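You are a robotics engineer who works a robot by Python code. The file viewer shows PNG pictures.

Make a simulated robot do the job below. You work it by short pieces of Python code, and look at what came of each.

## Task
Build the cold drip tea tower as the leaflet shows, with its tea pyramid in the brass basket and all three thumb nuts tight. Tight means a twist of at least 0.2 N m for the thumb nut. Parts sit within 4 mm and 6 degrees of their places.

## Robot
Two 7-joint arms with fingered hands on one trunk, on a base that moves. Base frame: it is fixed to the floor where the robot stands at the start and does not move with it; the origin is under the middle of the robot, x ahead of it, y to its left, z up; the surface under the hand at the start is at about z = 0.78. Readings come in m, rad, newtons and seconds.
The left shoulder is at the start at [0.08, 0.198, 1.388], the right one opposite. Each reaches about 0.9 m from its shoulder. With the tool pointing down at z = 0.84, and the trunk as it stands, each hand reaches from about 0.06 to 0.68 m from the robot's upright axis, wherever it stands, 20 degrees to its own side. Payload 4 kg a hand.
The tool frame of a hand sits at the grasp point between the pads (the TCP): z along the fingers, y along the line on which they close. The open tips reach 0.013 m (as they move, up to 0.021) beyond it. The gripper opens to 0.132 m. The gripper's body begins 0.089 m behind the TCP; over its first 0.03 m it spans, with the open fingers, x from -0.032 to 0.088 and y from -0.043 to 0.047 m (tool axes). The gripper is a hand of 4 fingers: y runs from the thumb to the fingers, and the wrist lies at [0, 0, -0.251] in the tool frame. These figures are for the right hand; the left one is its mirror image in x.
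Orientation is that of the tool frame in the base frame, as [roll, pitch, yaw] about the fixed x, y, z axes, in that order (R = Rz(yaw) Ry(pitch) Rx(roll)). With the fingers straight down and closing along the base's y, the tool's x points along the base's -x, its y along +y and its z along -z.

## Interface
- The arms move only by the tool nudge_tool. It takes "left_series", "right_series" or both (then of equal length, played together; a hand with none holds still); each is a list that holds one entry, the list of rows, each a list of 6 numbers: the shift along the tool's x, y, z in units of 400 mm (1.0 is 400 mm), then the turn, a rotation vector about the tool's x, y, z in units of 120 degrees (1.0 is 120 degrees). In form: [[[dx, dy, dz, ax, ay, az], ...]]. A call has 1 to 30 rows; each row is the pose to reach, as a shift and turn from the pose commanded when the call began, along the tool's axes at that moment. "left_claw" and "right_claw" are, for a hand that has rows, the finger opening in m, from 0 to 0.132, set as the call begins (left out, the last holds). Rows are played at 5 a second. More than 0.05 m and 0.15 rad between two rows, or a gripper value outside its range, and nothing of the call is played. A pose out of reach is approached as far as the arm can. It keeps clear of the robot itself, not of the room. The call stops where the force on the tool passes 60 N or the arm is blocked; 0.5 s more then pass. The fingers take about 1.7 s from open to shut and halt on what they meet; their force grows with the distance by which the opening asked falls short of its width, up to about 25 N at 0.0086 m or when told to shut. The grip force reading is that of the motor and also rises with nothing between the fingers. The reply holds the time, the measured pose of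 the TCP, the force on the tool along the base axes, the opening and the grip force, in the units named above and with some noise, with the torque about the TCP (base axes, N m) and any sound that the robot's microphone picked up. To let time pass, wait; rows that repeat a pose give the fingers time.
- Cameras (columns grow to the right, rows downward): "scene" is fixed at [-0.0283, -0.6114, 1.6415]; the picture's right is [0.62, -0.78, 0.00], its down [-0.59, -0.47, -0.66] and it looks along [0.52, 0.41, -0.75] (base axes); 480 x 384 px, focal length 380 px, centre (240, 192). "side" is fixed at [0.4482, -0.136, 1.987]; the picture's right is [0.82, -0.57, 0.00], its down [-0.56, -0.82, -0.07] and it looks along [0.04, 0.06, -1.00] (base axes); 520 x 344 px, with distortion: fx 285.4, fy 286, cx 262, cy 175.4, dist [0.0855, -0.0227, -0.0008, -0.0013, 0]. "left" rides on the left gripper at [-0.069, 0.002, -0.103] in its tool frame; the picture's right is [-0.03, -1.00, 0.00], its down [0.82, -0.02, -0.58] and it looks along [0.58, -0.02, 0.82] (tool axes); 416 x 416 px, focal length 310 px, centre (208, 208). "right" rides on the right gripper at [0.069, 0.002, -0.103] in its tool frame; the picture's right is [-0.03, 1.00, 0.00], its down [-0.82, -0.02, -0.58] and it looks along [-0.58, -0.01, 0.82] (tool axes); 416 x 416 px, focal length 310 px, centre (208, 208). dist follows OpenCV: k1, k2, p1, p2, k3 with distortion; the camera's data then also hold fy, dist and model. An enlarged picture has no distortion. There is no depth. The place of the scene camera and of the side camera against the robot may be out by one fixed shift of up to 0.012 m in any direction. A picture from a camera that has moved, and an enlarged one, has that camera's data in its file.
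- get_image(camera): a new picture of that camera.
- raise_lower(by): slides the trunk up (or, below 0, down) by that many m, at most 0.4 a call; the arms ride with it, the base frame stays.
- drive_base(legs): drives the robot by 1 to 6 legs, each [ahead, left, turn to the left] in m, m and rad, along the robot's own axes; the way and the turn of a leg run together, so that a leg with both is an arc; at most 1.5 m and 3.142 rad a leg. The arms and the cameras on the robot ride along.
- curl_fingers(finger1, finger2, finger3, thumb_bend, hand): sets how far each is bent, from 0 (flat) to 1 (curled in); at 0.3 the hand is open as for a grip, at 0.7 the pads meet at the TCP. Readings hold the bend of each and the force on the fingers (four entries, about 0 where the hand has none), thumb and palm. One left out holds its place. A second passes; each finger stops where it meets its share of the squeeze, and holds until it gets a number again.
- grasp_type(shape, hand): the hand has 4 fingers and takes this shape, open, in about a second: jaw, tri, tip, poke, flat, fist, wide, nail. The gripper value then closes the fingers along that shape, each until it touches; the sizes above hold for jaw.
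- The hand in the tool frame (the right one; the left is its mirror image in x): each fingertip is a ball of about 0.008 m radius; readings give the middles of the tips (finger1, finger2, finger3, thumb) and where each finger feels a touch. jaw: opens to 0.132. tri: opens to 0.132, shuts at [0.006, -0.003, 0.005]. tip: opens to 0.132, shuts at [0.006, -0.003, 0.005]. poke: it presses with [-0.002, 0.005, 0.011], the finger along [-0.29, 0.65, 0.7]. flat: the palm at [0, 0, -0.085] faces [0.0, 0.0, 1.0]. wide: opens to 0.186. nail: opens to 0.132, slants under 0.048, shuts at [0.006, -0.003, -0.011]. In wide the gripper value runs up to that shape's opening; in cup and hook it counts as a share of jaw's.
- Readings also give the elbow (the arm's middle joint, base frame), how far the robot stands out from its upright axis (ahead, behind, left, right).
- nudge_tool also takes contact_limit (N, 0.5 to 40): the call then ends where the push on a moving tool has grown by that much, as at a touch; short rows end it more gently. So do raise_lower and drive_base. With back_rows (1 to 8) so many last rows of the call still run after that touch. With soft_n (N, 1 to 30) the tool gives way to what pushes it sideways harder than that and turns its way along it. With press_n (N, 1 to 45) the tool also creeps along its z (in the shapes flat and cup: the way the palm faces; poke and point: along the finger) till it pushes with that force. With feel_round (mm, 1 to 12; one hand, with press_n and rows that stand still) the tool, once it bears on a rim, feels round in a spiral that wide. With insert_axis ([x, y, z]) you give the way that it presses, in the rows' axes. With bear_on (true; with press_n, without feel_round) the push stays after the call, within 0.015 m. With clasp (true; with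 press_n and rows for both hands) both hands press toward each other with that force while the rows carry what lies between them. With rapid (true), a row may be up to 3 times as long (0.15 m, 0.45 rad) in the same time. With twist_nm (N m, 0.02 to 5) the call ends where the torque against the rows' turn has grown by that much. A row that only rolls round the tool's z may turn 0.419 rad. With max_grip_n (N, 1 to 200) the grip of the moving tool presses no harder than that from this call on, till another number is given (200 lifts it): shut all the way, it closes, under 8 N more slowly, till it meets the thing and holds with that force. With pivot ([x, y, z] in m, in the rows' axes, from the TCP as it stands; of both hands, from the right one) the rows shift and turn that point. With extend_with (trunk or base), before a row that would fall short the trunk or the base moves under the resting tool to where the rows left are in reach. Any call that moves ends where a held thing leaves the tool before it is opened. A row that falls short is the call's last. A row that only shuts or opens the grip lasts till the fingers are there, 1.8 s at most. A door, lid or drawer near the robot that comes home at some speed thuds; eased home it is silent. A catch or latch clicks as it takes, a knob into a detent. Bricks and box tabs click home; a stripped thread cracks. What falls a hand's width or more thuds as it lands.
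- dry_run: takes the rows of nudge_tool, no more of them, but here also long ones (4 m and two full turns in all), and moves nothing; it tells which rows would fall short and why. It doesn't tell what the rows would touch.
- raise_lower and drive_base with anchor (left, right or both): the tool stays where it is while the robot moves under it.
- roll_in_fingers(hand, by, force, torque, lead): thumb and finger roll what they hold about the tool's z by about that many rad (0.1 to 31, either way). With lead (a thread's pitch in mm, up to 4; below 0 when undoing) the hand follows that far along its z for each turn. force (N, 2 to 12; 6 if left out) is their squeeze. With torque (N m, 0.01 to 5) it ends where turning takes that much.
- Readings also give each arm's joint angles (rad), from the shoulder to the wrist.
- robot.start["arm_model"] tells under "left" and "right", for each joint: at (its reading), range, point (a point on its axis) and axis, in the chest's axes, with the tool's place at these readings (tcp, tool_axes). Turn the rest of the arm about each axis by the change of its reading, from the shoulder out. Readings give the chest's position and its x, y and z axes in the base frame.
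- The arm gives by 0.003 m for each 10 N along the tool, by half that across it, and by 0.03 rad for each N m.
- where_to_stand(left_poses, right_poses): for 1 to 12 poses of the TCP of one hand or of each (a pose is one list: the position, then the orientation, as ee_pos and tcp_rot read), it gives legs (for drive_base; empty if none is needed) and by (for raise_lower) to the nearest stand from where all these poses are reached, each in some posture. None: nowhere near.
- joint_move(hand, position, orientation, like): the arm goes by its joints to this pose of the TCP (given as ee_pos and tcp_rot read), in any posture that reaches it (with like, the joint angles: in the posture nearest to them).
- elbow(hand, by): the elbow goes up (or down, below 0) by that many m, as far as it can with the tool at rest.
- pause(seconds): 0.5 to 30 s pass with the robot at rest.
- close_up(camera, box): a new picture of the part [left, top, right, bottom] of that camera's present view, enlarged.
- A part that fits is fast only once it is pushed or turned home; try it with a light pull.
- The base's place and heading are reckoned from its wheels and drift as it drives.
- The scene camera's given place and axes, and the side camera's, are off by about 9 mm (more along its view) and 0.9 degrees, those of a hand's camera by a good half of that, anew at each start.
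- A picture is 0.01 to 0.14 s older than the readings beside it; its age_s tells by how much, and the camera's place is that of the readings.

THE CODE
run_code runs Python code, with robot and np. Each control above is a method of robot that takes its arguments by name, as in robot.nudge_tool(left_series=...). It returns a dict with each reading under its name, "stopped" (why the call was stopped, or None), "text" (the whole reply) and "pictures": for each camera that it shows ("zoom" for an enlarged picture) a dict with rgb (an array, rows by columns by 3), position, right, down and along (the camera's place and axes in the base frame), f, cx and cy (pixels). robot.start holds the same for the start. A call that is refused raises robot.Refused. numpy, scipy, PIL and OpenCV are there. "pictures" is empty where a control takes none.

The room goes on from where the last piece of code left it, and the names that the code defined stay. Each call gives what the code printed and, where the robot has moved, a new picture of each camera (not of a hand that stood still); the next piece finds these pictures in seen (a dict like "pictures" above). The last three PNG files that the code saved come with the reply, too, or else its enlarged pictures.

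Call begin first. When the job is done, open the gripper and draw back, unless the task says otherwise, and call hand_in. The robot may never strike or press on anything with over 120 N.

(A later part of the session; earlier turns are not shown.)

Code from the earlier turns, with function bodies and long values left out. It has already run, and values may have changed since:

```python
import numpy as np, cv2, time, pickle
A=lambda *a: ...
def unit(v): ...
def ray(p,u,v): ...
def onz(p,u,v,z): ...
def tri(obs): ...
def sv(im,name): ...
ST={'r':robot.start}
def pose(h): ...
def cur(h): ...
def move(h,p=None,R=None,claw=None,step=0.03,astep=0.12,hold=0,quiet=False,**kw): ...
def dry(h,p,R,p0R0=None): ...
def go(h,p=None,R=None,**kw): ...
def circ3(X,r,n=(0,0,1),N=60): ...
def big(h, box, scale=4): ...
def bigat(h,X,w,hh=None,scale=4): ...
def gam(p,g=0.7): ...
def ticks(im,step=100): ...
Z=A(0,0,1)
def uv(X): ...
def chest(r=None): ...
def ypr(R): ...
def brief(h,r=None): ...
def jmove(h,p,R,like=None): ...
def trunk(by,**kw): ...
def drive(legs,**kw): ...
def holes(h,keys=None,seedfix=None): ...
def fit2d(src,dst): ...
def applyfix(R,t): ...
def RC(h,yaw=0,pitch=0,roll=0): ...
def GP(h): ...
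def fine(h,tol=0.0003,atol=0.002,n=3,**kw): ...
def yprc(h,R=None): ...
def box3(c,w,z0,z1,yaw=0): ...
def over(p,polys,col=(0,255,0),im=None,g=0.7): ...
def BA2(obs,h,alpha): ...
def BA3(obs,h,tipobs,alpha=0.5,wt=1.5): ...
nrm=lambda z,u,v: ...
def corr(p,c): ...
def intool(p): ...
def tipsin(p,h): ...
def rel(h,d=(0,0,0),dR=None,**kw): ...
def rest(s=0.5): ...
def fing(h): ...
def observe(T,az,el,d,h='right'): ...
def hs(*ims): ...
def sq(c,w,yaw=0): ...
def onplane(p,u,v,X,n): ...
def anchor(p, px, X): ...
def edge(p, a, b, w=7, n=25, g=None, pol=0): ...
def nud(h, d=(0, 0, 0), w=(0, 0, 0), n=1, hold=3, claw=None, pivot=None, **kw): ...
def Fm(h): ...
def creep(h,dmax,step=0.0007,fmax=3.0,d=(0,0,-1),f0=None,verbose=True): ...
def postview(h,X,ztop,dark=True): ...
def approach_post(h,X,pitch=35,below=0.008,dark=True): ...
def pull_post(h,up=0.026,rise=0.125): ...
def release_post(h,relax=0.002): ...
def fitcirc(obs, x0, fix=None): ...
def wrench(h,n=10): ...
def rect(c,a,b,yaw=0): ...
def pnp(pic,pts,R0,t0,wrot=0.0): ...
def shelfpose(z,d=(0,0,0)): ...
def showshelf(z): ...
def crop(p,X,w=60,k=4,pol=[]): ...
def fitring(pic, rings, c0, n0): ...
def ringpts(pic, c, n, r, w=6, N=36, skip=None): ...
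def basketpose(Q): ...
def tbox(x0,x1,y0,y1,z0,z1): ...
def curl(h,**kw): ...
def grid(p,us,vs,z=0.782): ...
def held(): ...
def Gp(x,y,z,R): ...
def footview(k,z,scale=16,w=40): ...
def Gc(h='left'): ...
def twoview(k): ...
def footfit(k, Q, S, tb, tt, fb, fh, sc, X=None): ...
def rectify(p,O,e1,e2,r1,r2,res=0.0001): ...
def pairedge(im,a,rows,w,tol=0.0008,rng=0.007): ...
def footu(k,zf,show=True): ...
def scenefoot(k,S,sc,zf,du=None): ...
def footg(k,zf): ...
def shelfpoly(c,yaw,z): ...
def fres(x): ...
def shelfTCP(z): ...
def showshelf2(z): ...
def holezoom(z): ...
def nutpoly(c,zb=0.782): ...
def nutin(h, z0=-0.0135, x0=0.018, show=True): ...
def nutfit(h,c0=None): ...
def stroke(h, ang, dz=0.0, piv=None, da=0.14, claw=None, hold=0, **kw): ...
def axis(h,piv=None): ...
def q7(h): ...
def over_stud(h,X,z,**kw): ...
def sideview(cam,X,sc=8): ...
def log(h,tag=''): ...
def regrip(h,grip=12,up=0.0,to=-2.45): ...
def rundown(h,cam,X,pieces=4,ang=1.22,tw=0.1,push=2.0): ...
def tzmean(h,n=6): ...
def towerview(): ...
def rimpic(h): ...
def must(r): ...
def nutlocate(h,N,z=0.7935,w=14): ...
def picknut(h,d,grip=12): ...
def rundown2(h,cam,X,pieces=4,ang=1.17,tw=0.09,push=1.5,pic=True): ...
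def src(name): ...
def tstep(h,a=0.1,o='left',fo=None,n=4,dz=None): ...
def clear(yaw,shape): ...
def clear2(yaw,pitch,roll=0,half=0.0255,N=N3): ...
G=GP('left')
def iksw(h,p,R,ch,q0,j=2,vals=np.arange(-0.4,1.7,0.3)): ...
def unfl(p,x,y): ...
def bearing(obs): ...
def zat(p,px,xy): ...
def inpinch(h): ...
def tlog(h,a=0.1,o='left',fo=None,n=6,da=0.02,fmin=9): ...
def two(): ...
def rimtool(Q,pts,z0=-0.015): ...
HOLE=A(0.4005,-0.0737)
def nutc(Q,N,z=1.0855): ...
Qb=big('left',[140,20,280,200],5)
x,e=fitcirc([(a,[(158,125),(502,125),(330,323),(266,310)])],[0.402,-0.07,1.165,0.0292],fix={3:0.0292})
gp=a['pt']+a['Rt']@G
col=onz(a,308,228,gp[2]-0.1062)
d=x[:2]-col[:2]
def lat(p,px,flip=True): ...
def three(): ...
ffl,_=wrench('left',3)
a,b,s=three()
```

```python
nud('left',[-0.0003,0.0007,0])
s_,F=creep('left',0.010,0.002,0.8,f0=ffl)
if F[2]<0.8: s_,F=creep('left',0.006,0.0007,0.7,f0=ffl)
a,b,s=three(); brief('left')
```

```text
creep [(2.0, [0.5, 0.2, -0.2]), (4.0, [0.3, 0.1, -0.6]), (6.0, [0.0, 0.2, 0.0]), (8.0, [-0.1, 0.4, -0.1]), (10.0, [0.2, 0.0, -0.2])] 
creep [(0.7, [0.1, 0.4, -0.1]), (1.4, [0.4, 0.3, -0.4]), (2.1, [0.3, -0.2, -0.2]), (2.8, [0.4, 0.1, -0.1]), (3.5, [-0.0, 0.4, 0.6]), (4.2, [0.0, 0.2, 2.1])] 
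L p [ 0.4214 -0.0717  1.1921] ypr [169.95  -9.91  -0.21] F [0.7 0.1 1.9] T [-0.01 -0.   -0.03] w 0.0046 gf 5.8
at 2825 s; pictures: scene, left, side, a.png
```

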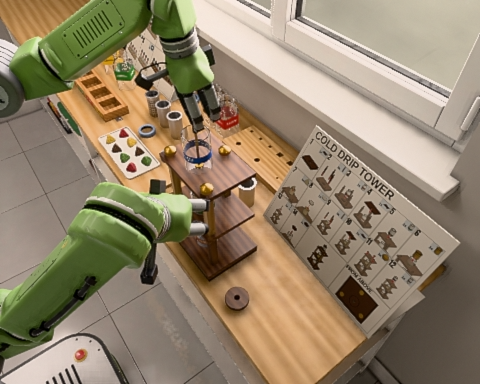

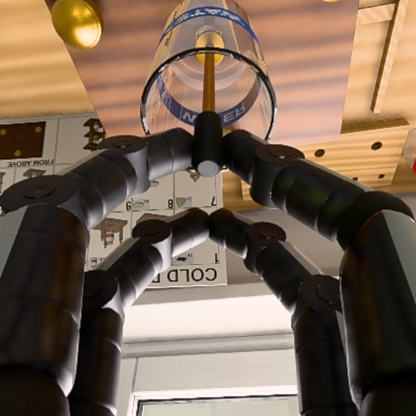

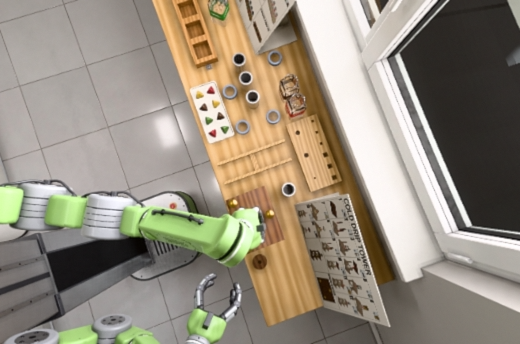

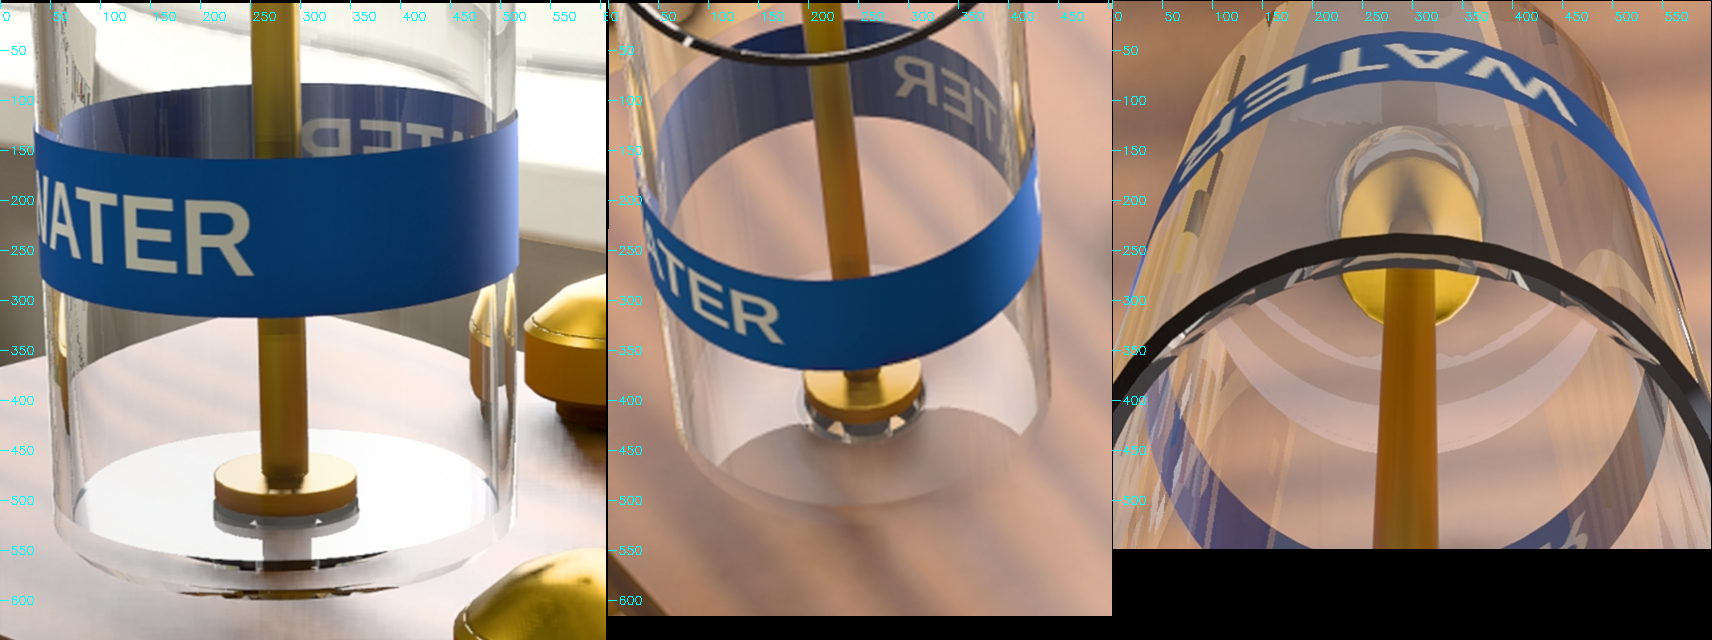

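```python
nud('left',[0,0,0.0006]); nud('left',[0,0,0],claw=0.018,hold=6); fing('left'); move('left',claw=0.028,hold=3,quiet=True)
must(rel('left',[0,0,0.04],step=0.008)); assert pose('left')[0][2]>1.225
b=bigat('right',A(*HOLE,1.135),90,160,5); a=big('left',[130,0,290,190],4.2); s=bigat('scene',A(*HOLE,1.135),56,80,10)
sv(hs(ticks(gam(b,0.9)[::-1,::-1].copy(),50),ticks(gam(s,0.8),50),ticks(gam(a,0.8),50)),'a.png')
```

```text
ff [0.0, 0.0, 0.1, 0.0, 0.1, 0.1] tips [[-0.0189, 0.0169, 0.0056], [0.0176, 0.0168, 0.0051], [0.0183, -0.0169, 0.0049], [-0.0188, -0.0166, 0.0044]] {'left_touch': [[-0.0196, 0.0077, 0.0052], None, None, [-0.0189, -0.0055, 0.0054]]}
L p [ 0.4213 -0.0722  1.2303] ypr [169.95 -10.03  -0.21] F [ 0.2 -0.4  0.8] T [ 0.   -0.01  0.01] w 0.0288 gf 0.0
at 2831 s; pictures: scene, left, side, a.png
```

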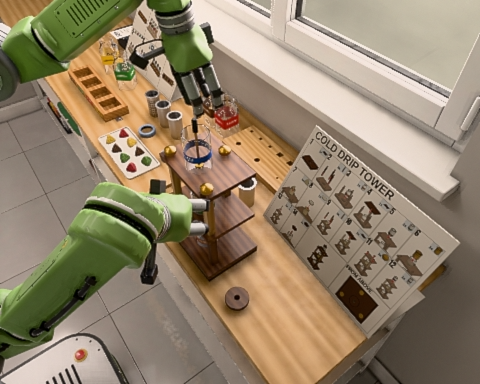

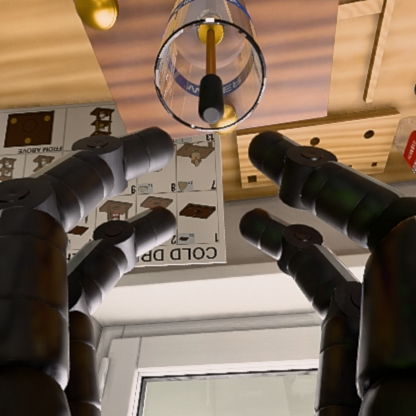

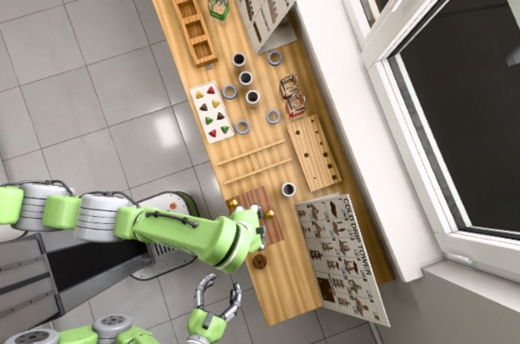

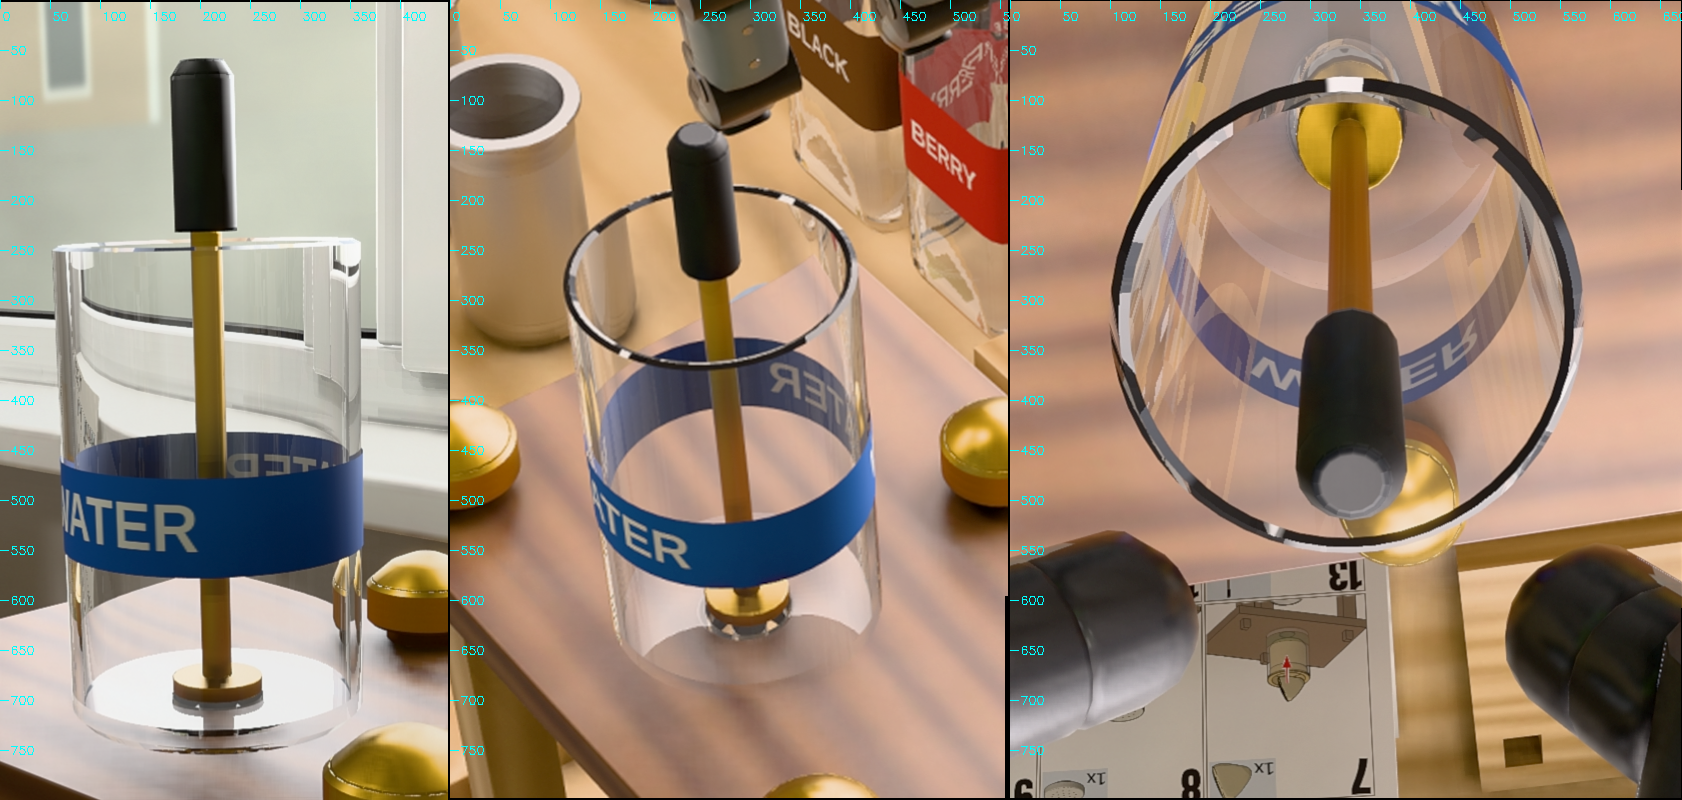

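```python
go('left',A(0.42,0.03,1.24),step=0.015)
go('left',A(0.39,0.18,1.22),RC('left',-45,25),step=0.025,claw=0.06,max_grip_n=200)
LID=A(0.3652,-0.2568)
go('right',A(0.27,-0.30,1.11),RC('right',45,30),step=0.025,claw=0.068)
go('right',A(0.33,-0.31,1.05),RC('right',60,10),step=0.025)
must(trunk(1.30-chest()[0][2])); brief('left'); brief('right')
Q=bigat('right',A(*LID,0.795),150,150,4.5); sv(ticks(over(Q,[circ3(A(*LID,0.80),0.029,Z),circ3(A(*LID,0.80),0.0074,Z)],g=0.7),50),'a.png')
```

```text
L p [0.4192 0.0306 1.2418] ypr [169.95 -10.03  -0.21] F [-0.3  0.5  0.9] T [-0.02  0.01  0.  ] w 0.0288 gf 0.0 
L p [0.3895 0.1798 1.2197] ypr [134.66 -25.15  -0.44] F [-0.7  0.3 -0.4] T [ 0.    0.02 -0.01] w 0.0598 gf 0.1 
R p [ 0.2718 -0.3002  1.1088] ypr [44.93 29.91  0.44] F [-0.6 -0.2 -0.5] T [ 0.02 -0.03  0.  ] w 0.0672 gf 0.0 
R p [ 0.3319 -0.3113  1.0479] ypr [59.88  9.8   0.15] F [-0.4 -0.1 -0.7] T [-0.03  0.01  0.01] w 0.0675 gf 0.0 
chest [-0.1899 -0.0095  1.3023] None
L p [0.3892 0.1808 1.1015] ypr [134.71 -25.21  -0.26] F [-1.2 -0.5 -0.1] T [ 0.03 -0.01 -0.01] w 0.0598 gf 0.0 
R p [ 0.3331 -0.311   0.9299] ypr [59.88  9.91  0.03] F [ 0.1  0.  -1. ] T [ 0.02 -0.    0.  ] w 0.0675 gf 0.0
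at 2840 s; pictures: scene, right, left, side, a.png
```

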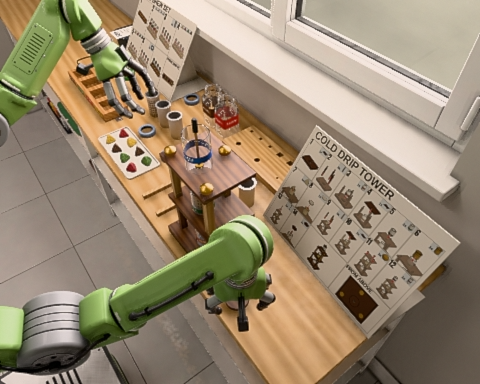

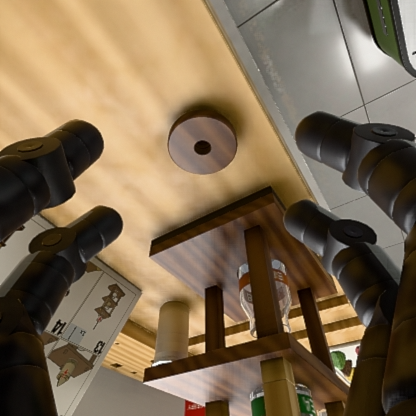

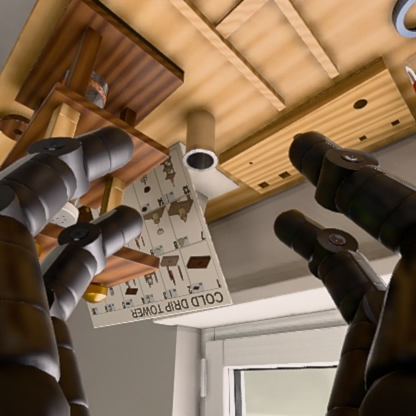

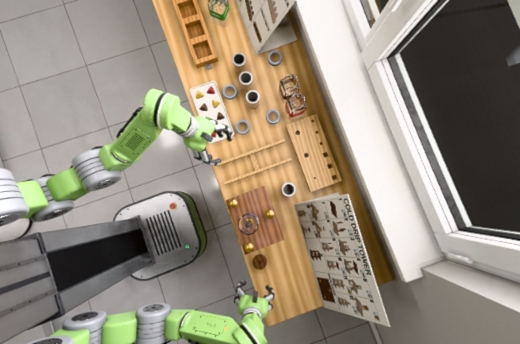

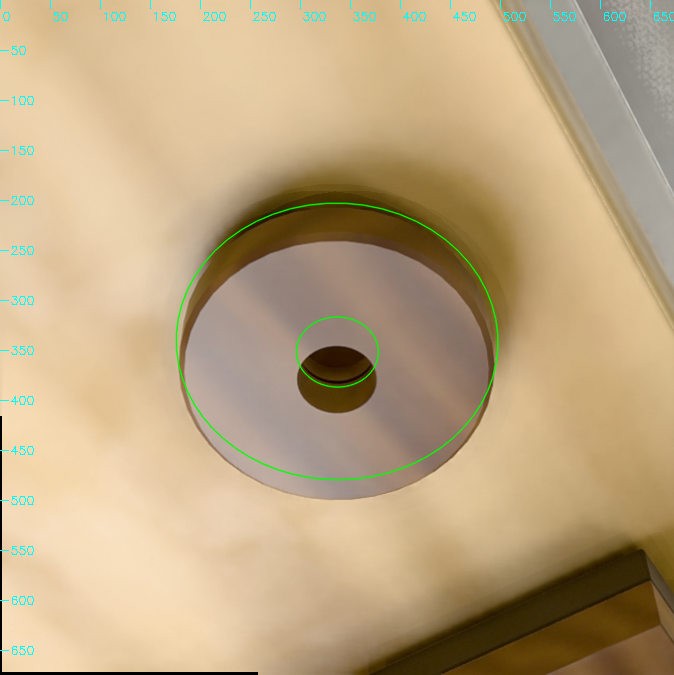

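```python
Qa=Q
L1=onz(Qa,337,379,0.80); print(L1)
p,R=observe(A(L1[0],L1[1],0.792),70,20,0.2,'right'); print(p,yprc('right',R))
go('right',p+A(0,0,0.04),R,step=0.02); go('right',p,R,step=0.01)
Qb=bigat('right',A(L1[0],L1[1],0.792),120,80,6); sv(ticks(gam(Qb,0.6),50),'a.png')
```

```text
[ 0.3683 -0.2521  0.8   ]
[ 0.3431 -0.3193  0.8147] [70.  34.7 -0. ]
R p [ 0.3412 -0.3187  0.8555] ypr [70.08 34.78  0.03] F [ 0.7 -0.8 -1.2] T [-0.    0.01  0.  ] w 0.0675 gf 0.0 
Traceback (most recent call last):
  File "code319", line 4, in <module>
    go('right',p+A(0,0,0.04),R,step=0.02); go('right',p,R,step=0.01)
                                           ~~^^^^^^^^^^^^^^^^^^^^^^^
  File "code13", line 6, in go
    raise RuntimeError('DRY: '+t)
RuntimeError: DRY: right hand would fall short: row 1 (row 1: joint 5 at its end (1 is at the shoulder); short by 0.007 m and 0.0 rad; another posture of the arm reaches the last pose; with extend_with the robot looks for a place from which the rows are in reach)
right fingertips at the last pose, as now bent (base frame): [[0.212, -0.379, 0.8], [0.228, -0.354, 0.821], [0.298, -0.402, 0.821], [0.281, -0.426, 0.8]]
at 2841 s; pictures: scene, right, side
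```

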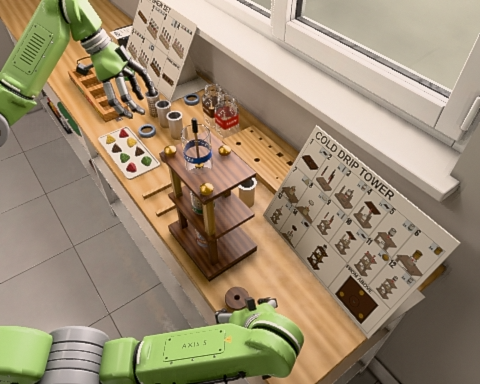

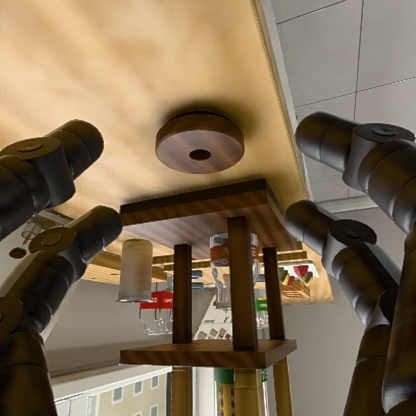

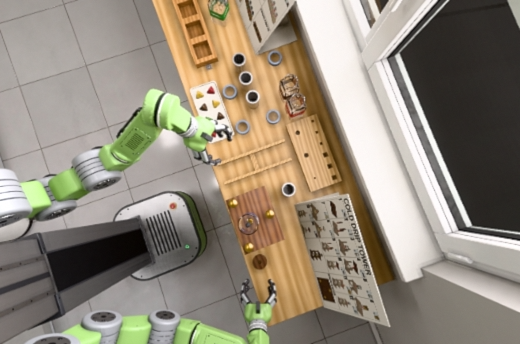

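```python
Qb=big('right',[145,100,255,185],7); sv(ticks(gam(Qb,0.55),50),'a.png')
```

```text
at 2841 s; pictures: a.png
```

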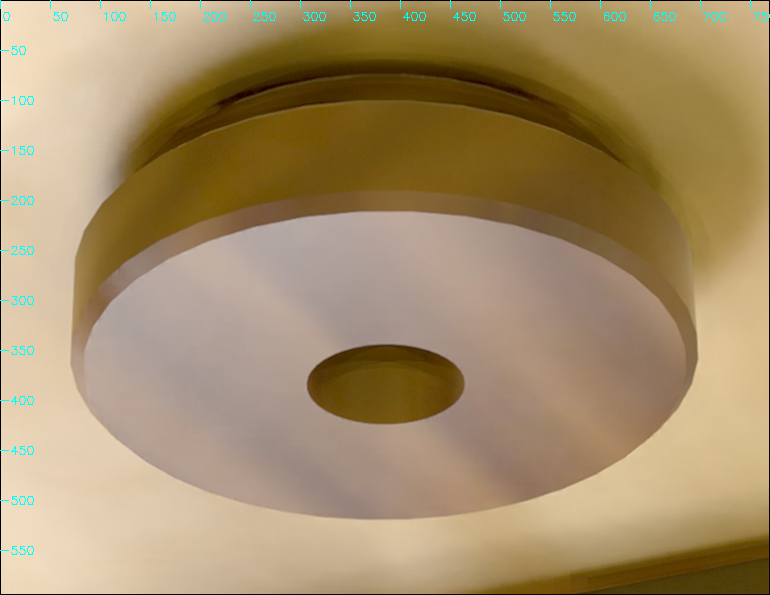

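```python
Lc,res=tri([(Qa,337,379),(Qb,386,384)]); print(Lc,res)
x,e=fitcirc([(Qa,[(337,240),(337,499),(185,375),(490,375)]),(Qb,[(385,211),(385,519),(84,365),(686,358)])],[Lc[0],Lc[1],Lc[2],0.028]); print(x,e)
rO=x[3]+0.0012
def zside(P,px,r):
    o,d=ray(P,*px); t=(np.linalg.norm(x[:2]-o[:2])-r)/np.linalg.norm(d[:2]); return o[2]+t*d[2]
print('side top',zside(Qb,(385,190),rO),'side bottom',zside(Qb,(385,100),rO),'plug bottom',zside(Qb,(385,74),0.0255),zside(Qb,(385,74),0.024))
RLd=RC('right',80,0)
go('right',A(x[0]-0.01,x[1]-0.03,0.87),RC('right',75,10),step=0.015)
go('right',A(x[0],x[1],0.84),RLd,step=0.012)
Qc=big('right',[120,60,280,230],4); sv(ticks(over(Qc,[circ3(x[:3],x[3],Z),circ3(x[:3],0.0074,Z)],g=0.6),50),'a.png')
```

```text
[ 0.369  -0.2502  0.7967] [0.0005, 0.0005]
[ 0.3691 -0.2498  0.7965  0.0284] 0.59
side top 0.7952917843240732 side bottom 0.786459138658707 plug bottom 0.7807083165360766 0.7795549267202245
R p [ 0.3575 -0.2802  0.8709] ypr [75.07 10.03  0.26] F [ 0.7  0.5 -0.9] T [-0.02  0.    0.01] w 0.0675 gf 0.1 
R p [ 0.3694 -0.2489  0.8398] ypr [80.17 -0.06 -0.03] F [ 0.3  0.2 -0.1] T [ 0.03 -0.02  0.01] w 0.0675 gf 0.1
at 2844 s; pictures: scene, right, side, a.png
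```

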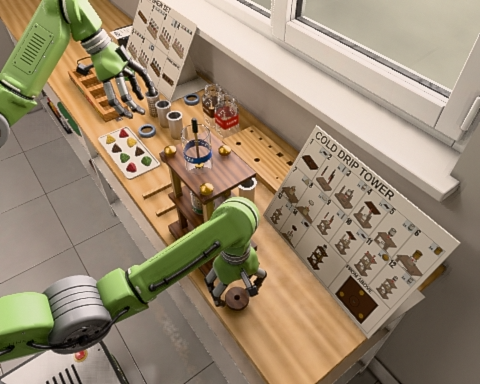

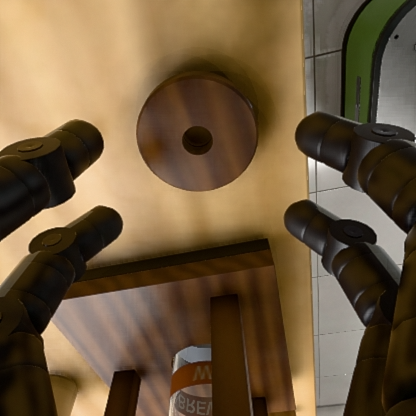

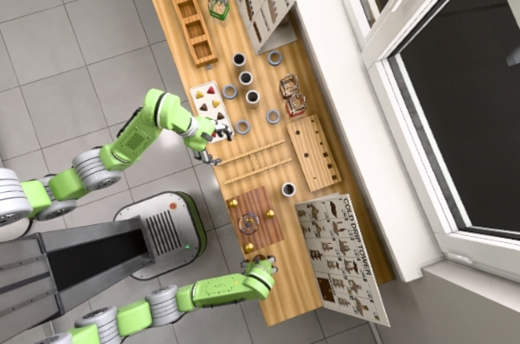

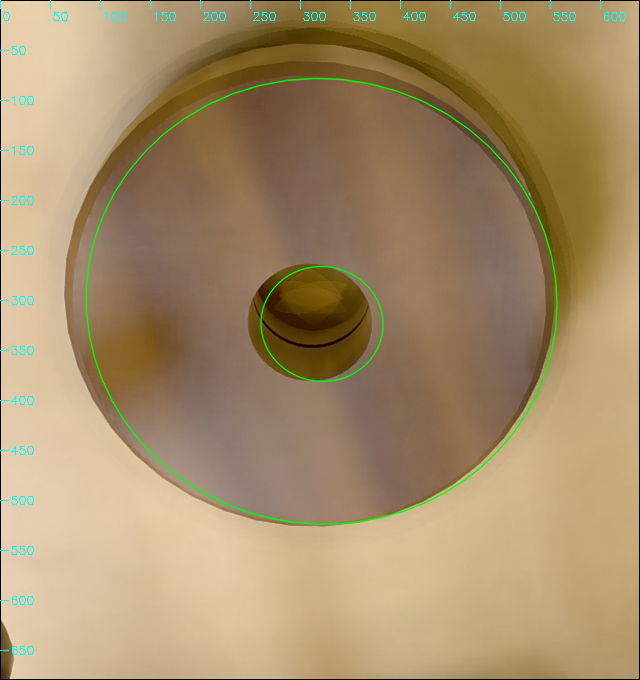

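```python
c=onz(Qc,310,322,0.7965); d=c[:2]-Qc['pt'][:2]; print(c,d)
must(rel('right',[d[0],d[1],-0.025],step=0.007))
must(rel('right',[0,0,-0.015],step=0.005,contact_limit=2))
ffr,_=wrench('right',3); s_,F=creep('right',0.012,0.001,0.9,f0=ffr); brief('right'); assert F[2]>0.8
nud('right',[0,0,0.0033])
Qd=intool(big('right',[110,100,290,280],4)); zt=-(0.7965-pose('right')[0][2])
sv(ticks(over(Qd,[circ3(A(0,0,zt),0.0284,Z),circ3(A(0,0,zt),0.0074,Z)],g=0.6),50),'a.png'); print(zt)
```

```text
[ 0.3704 -0.2505  0.7965] [ 0.0014 -0.0022]
R p [ 0.37   -0.2508  0.8153] ypr [80.17 -0.06 -0.03] F [0.4 0.  0. ] T [ 0.01 -0.02 -0.02] w 0.0675 gf 0.0 
R p [ 0.3685 -0.2508  0.7991] ypr [80.17 -0.06  0.09] F [ 0.7  0.2 -0.7] T [-0.04  0.02 -0.01] w 0.0675 gf 0.1 
creep [(1.0, [0.0, -0.2, -0.0]), (2.0, [-0.3, -0.1, 0.4]), (3.0, [0.0, 0.0, 0.1]), (4.0, [-0.3, -0.0, 0.4]), (5.0, [-0.5, -0.3, 0.3]), (6.0, [-0.4, 0.4, 1.8])] 
R p [ 0.3689 -0.2517  0.7949] ypr [80.17  0.06 -0.03] F [0.2 0.9 1.2] T [0.03 0.02 0.  ] w 0.0676 gf 0.1 
0.0010000000000000009
at 2854 s; pictures: scene, right, side, a.png
```

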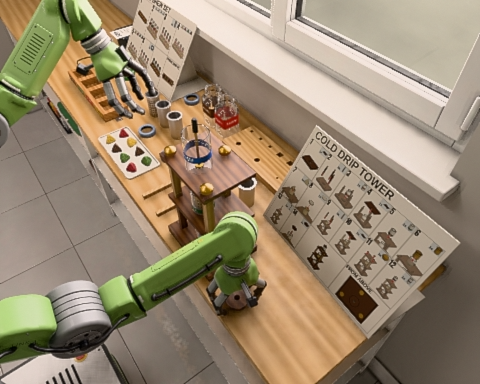

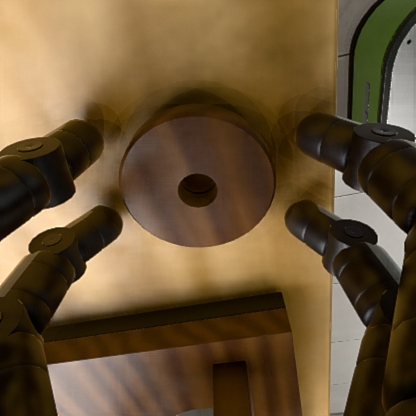

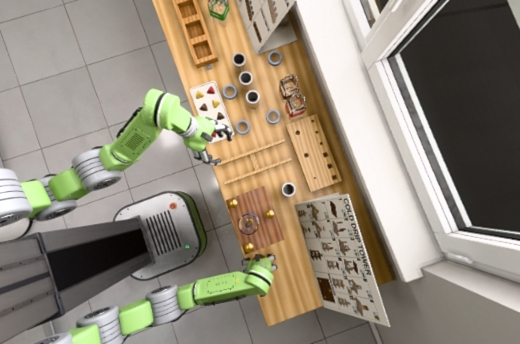

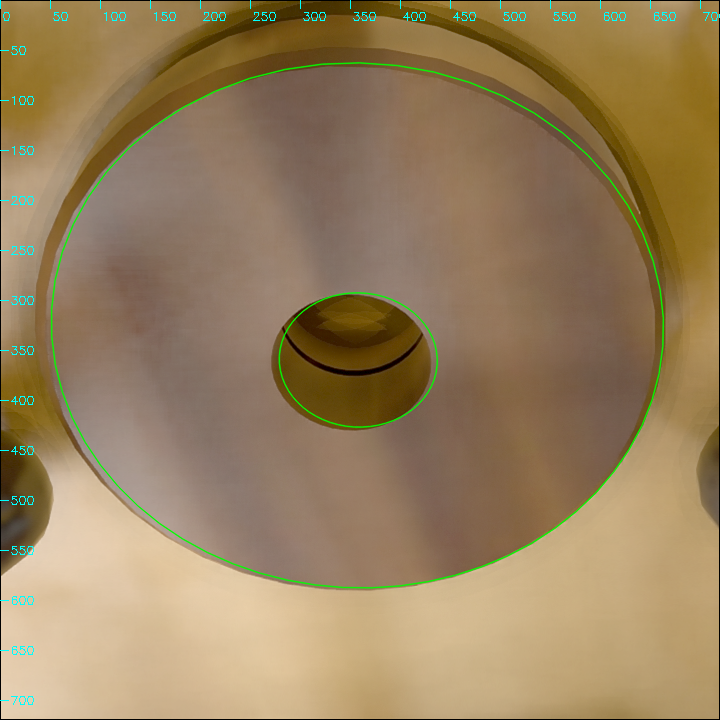

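```python
Rr=cur('right')[1]; nud('right',-Rr[:,1]*0.0006+A(0,0,-0.0008))
r=move('right',claw=0.0,hold=8,max_grip_n=10); fing('right')
Qg=intool(big('right',[110,100,290,280],4))
must(rel('right',[0,-0.002,0.01],step=0.003)); must(rel('right',[-0.005,-0.02,0.04],step=0.008)); fing('right')
Qh=intool(big('right',[110,100,290,280],4))
sv(hs(ticks(gam(Qg,0.6),50),ticks(gam(Qh,0.6),50)),'a.png')
```

```text
R p [ 0.3694 -0.2514  0.797 ] ypr [80.17 -0.06 -0.03] F [0.4 0.2 0.7] T [0.02 0.03 0.02] w 0.0418 gf 9.5 
  ff [8.5, 9.1, 8.1, 0.0, 9.0, 0.1] tips [[0.0172, 0.0288, 0.0049], [-0.0182, 0.0287, 0.0055], [-0.0182, -0.028, 0.0056], [0.0192, -0.028, 0.0051]] {'right_touch': [[0.0167, 0.0233, 0.0056], [-0.0159, 0.024, 0.0052], [-0.0166, -0.0245, 0.005], [0.0158, -0.0231, 0.005]]}
R p [ 0.369  -0.2532  0.8058] ypr [80.17 -0.06 -0.03] F [-0.3 -0.2  0.6] T [-0.01 -0.   -0.03] w 0.0418 gf 10.4 
R p [ 0.3658 -0.2737  0.8462] ypr [80.17 -0.06 -0.15] F [-0.1  1.  -0.1] T [ 0.03 -0.02  0.  ] w 0.0418 gf 9.8 
  ff [8.6, 9.2, 8.2, 0.0, 8.9, 0.1] tips [[0.0172, 0.0288, 0.0049], [-0.0182, 0.0287, 0.0055], [-0.0182, -0.028, 0.0056], [0.0192, -0.028, 0.0051]] {'right_touch': [[0.0164, 0.025, 0.0057], [-0.0163, 0.0241, 0.0049], [-0.0164, -0.0238, 0.005], [0.0157, -0.0231, 0.0046]]}
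at 2861 s; pictures: scene, right, side, a.png
```

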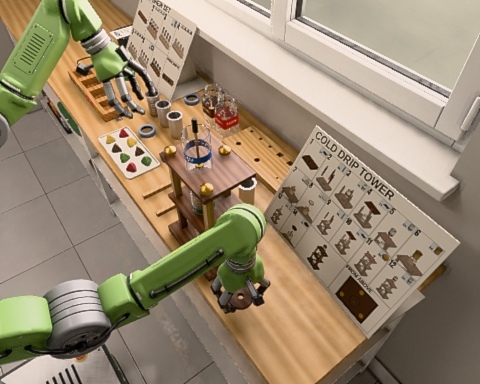

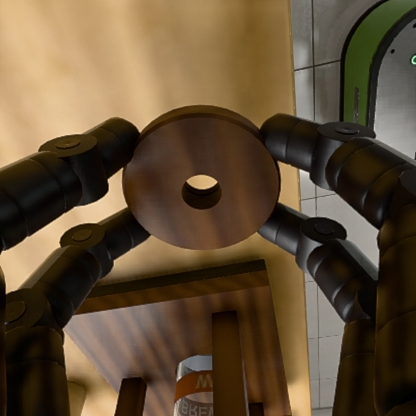

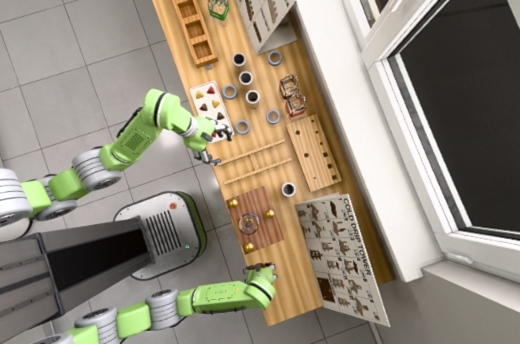

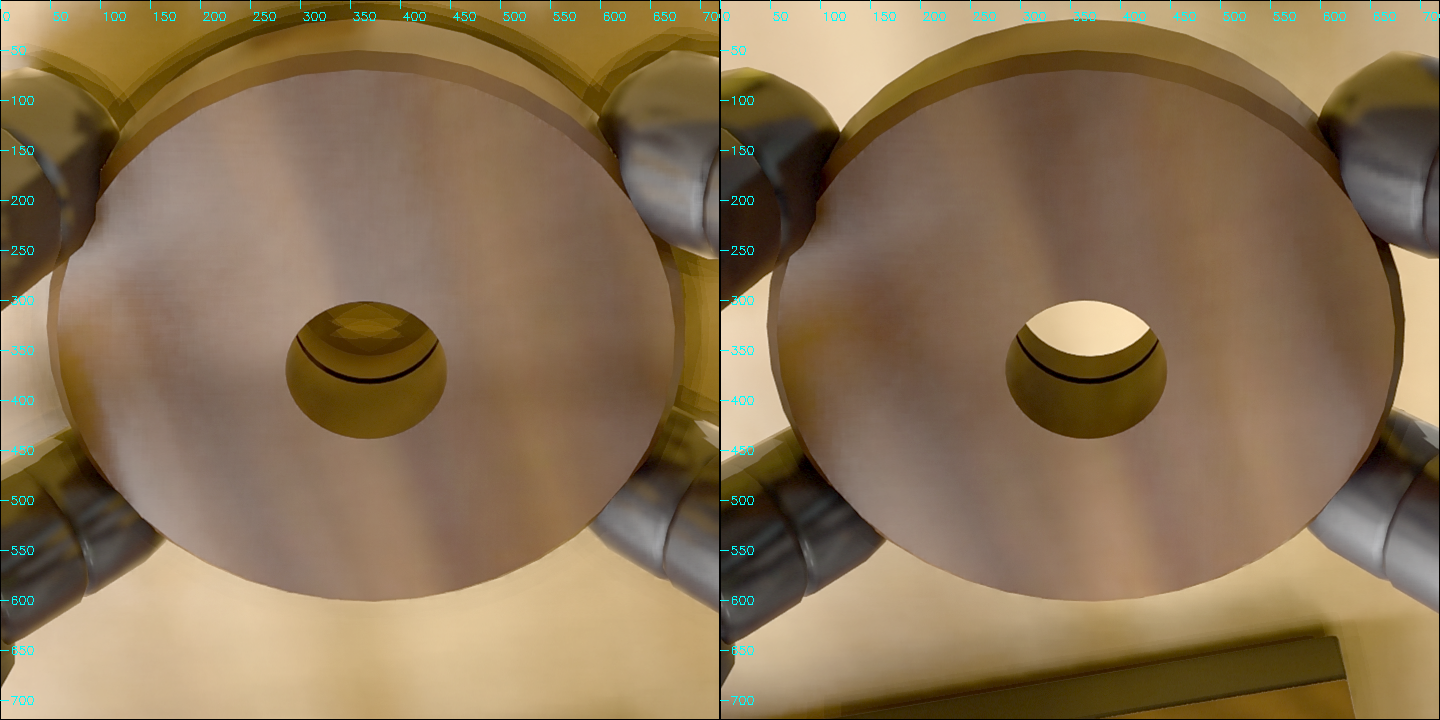

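```python
go('right',A(0.39,-0.29,0.98),step=0.02)
must(trunk(1.432-chest()[0][2])); brief('right'); brief('left')
for az in (-60,-70,-50,-80):
    p,R=observe(A(*HOLE,1.19),az,4,0.30,'left'); t=dry('left',p,R); print(az,p,t[:60])
    if 'every row' in t: go('left',p,R,step=0.015); break
print(np.round(ST['r']['left_joint angles'],2))
go('right',A(0.43,-0.25,1.20),step=0.02)
go('right',A(0.425,-0.17,1.235),step=0.015); print(np.round(ST['r']['right_joint angles'],2))
print(dry('right',A(0.404,-0.07,1.235),cur('right')[1])[:100])
```

```text
R p [ 0.3885 -0.2915  0.9805] ypr [80.17 -0.06 -0.03] F [0.  0.3 0.4] T [ 0.03 -0.01  0.01] w 0.0416 gf 9.7 
chest [-0.1901 -0.0099  1.4285] None
R p [ 0.3888 -0.2909  1.1057] ypr [80.17 -0.06 -0.03] F [0.2 0.6 0. ] T [ 0.01 -0.01  0.01] w 0.0421 gf 9.6 
L p [0.39   0.1811 1.2253] ypr [134.71 -25.21  -0.26] F [-0.   0.1  0.1] T [-0.01  0.02 -0.04] w 0.0598 gf 0.1 
-60 [0.3107 0.0771 1.1993] left hand would fall short: row 4 (row 4: joint 5 at its end
-70 [0.3383 0.0904 1.1993] left hand would fall short: row 5 (row 5: joint 5 at its end
-50 [0.2859 0.0592 1.1993] every row is in reach
left fingertips at the last pose, as n
L p [0.285  0.0561 1.2009] ypr [130.3  -49.9    0.15] F [ 0.2  0.3 -0.2] T [ 0.03  0.01 -0.03] w 0.0598 gf 0.1 
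[ 0.03 -0.11  0.66  2.09  2.88  2.49  0.18]
R p [ 0.4301 -0.2502  1.2002] ypr [80.17 -0.06  0.09] F [-0.8  0.2 -0.5] T [-0.01 -0.   -0.01] w 0.0419 gf 9.8 
R p [ 0.4254 -0.1695  1.235 ] ypr [80.17 -0.06 -0.03] F [ 0.2 -0.4 -0.2] T [ 0.01 -0.01 -0.04] w 0.0419 gf 9.9 
[-0.04  0.68  1.3   0.09  1.83  2.88 -1.08]
every row is in reach
right fingertips at the last pose, as now bent (base frame): [[0.341, -0.172,
at 2871 s; pictures: scene, right, left, side
```

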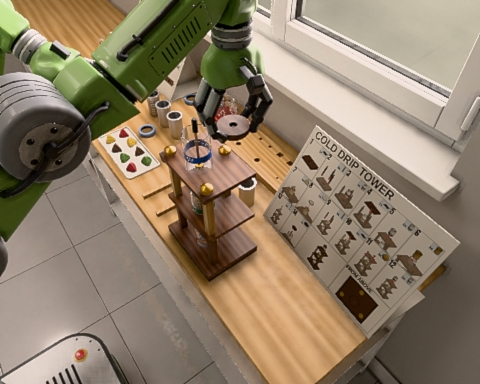

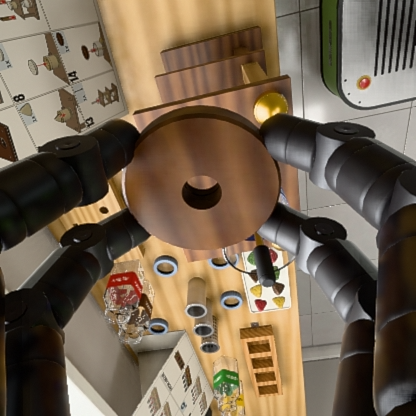

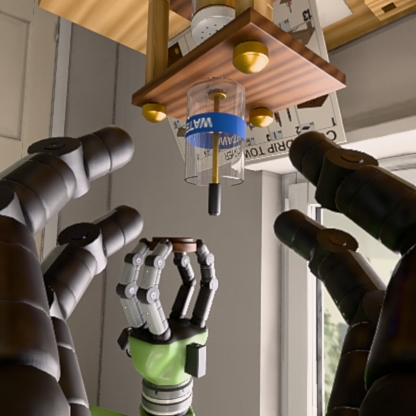

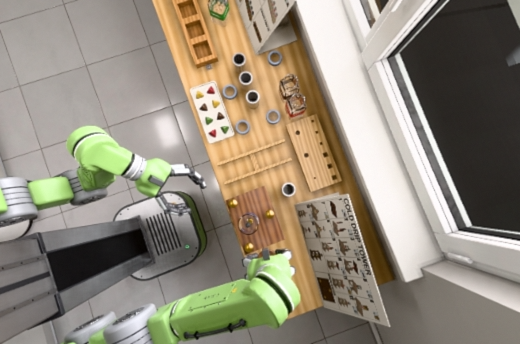

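```python
s0=bigat('scene',A(*HOLE,1.20),50,50,11)
go('right',A(0.4045,-0.069,1.232),step=0.012,hold=2); print(np.round(ST['r']['right_joint angles'],2))
def three():
    b=bigat('left',A(*HOLE,1.195),92,92,6); a=big('right',[100,30,300,280],2.2); s=bigat('scene',A(*HOLE,1.20),50,50,11)
    sv(hs(ticks(gam(b,0.7)[::-1,::-1].copy(),50),ticks(gam(s,0.7),50),ticks(gam(a,0.7),50)),'a.png'); return a,b,s
a,b,s=three(); sv(ticks(gam(s0,0.7),50),'b.png')
```

```text
R p [ 0.4037 -0.0685  1.2331] ypr [80.17 -0.06 -0.03] F [ 0.3 -0.9 -0.3] T [-0.01 -0.   -0.02] w 0.0421 gf 9.9 
[-0.24  0.66  1.32  0.09  1.83  2.88 -0.88]
at 2874 s; pictures: scene, right, side, a.png, b.png
```

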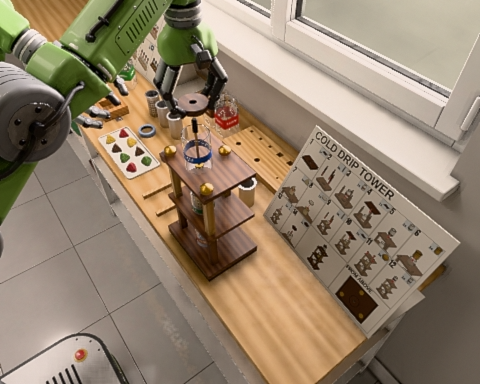

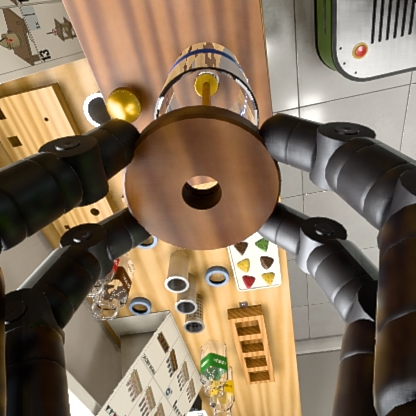

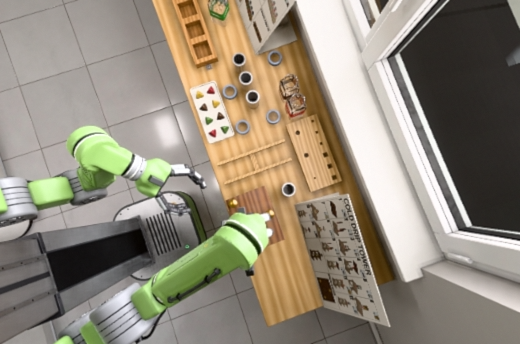

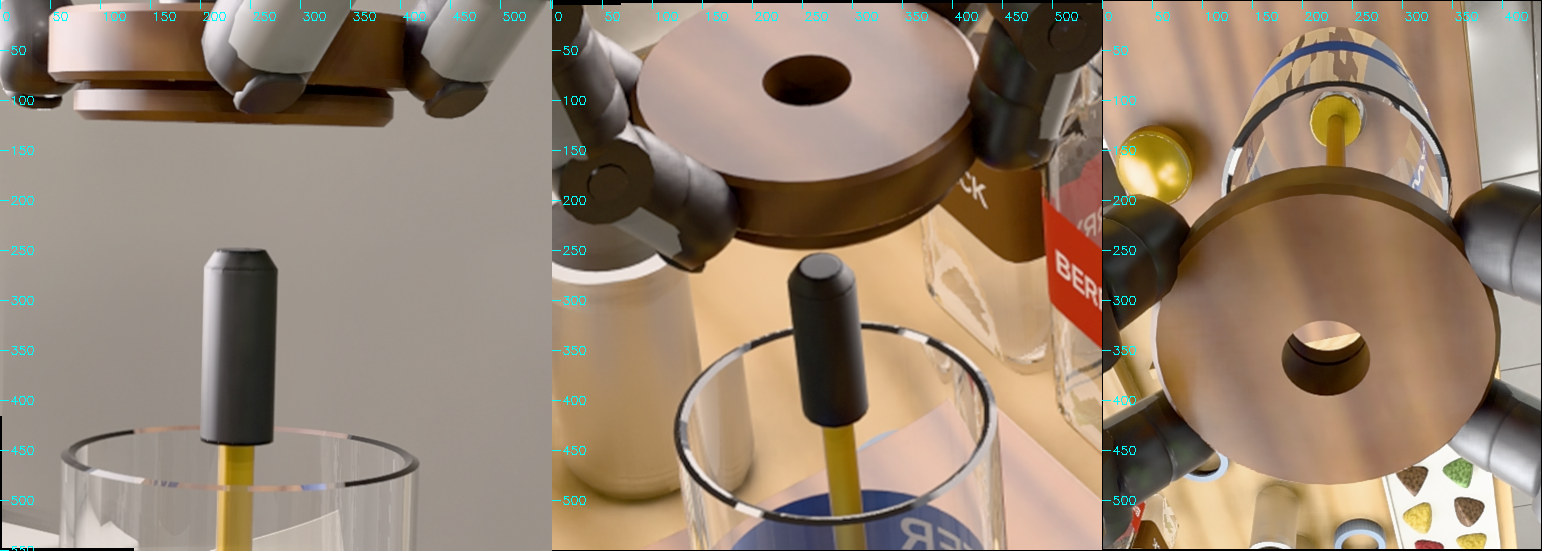

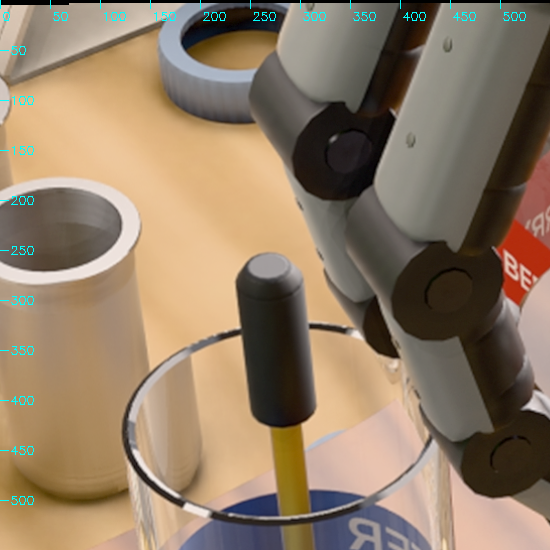

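```python
def bear2(lpx,spx):
    M=[];bb=[]
    for p,px in ((b,unfl(b,*lpx)),(s,spx)):
        o,d=ray(p,*px); n=unit(A(-d[1],d[0])); M.append(n); bb.append(n@o[:2])
    return np.linalg.solve(A(M),A(bb))
li=bear2((234.5,105),(255,80)); ne=bear2((241,252),(268,265)); ri=bear2((240.5,458),(283,424)); print(li,ne,ri,ne-li,ri-li)
gap=zat(b,(234.5,122),li)-zat(b,(241,249),ne); print(gap)
d=ne-li; nud('right',[d[0],d[1],-(gap-0.003)],n=5); a,b,s=three()
```

```text
[ 0.4043 -0.0669] [ 0.4027 -0.0676] [ 0.402 -0.068] [-0.0017 -0.0006] [-0.0023 -0.0011]
0.020098791254499426
at 2876 s; pictures: scene, right, side, a.png
```

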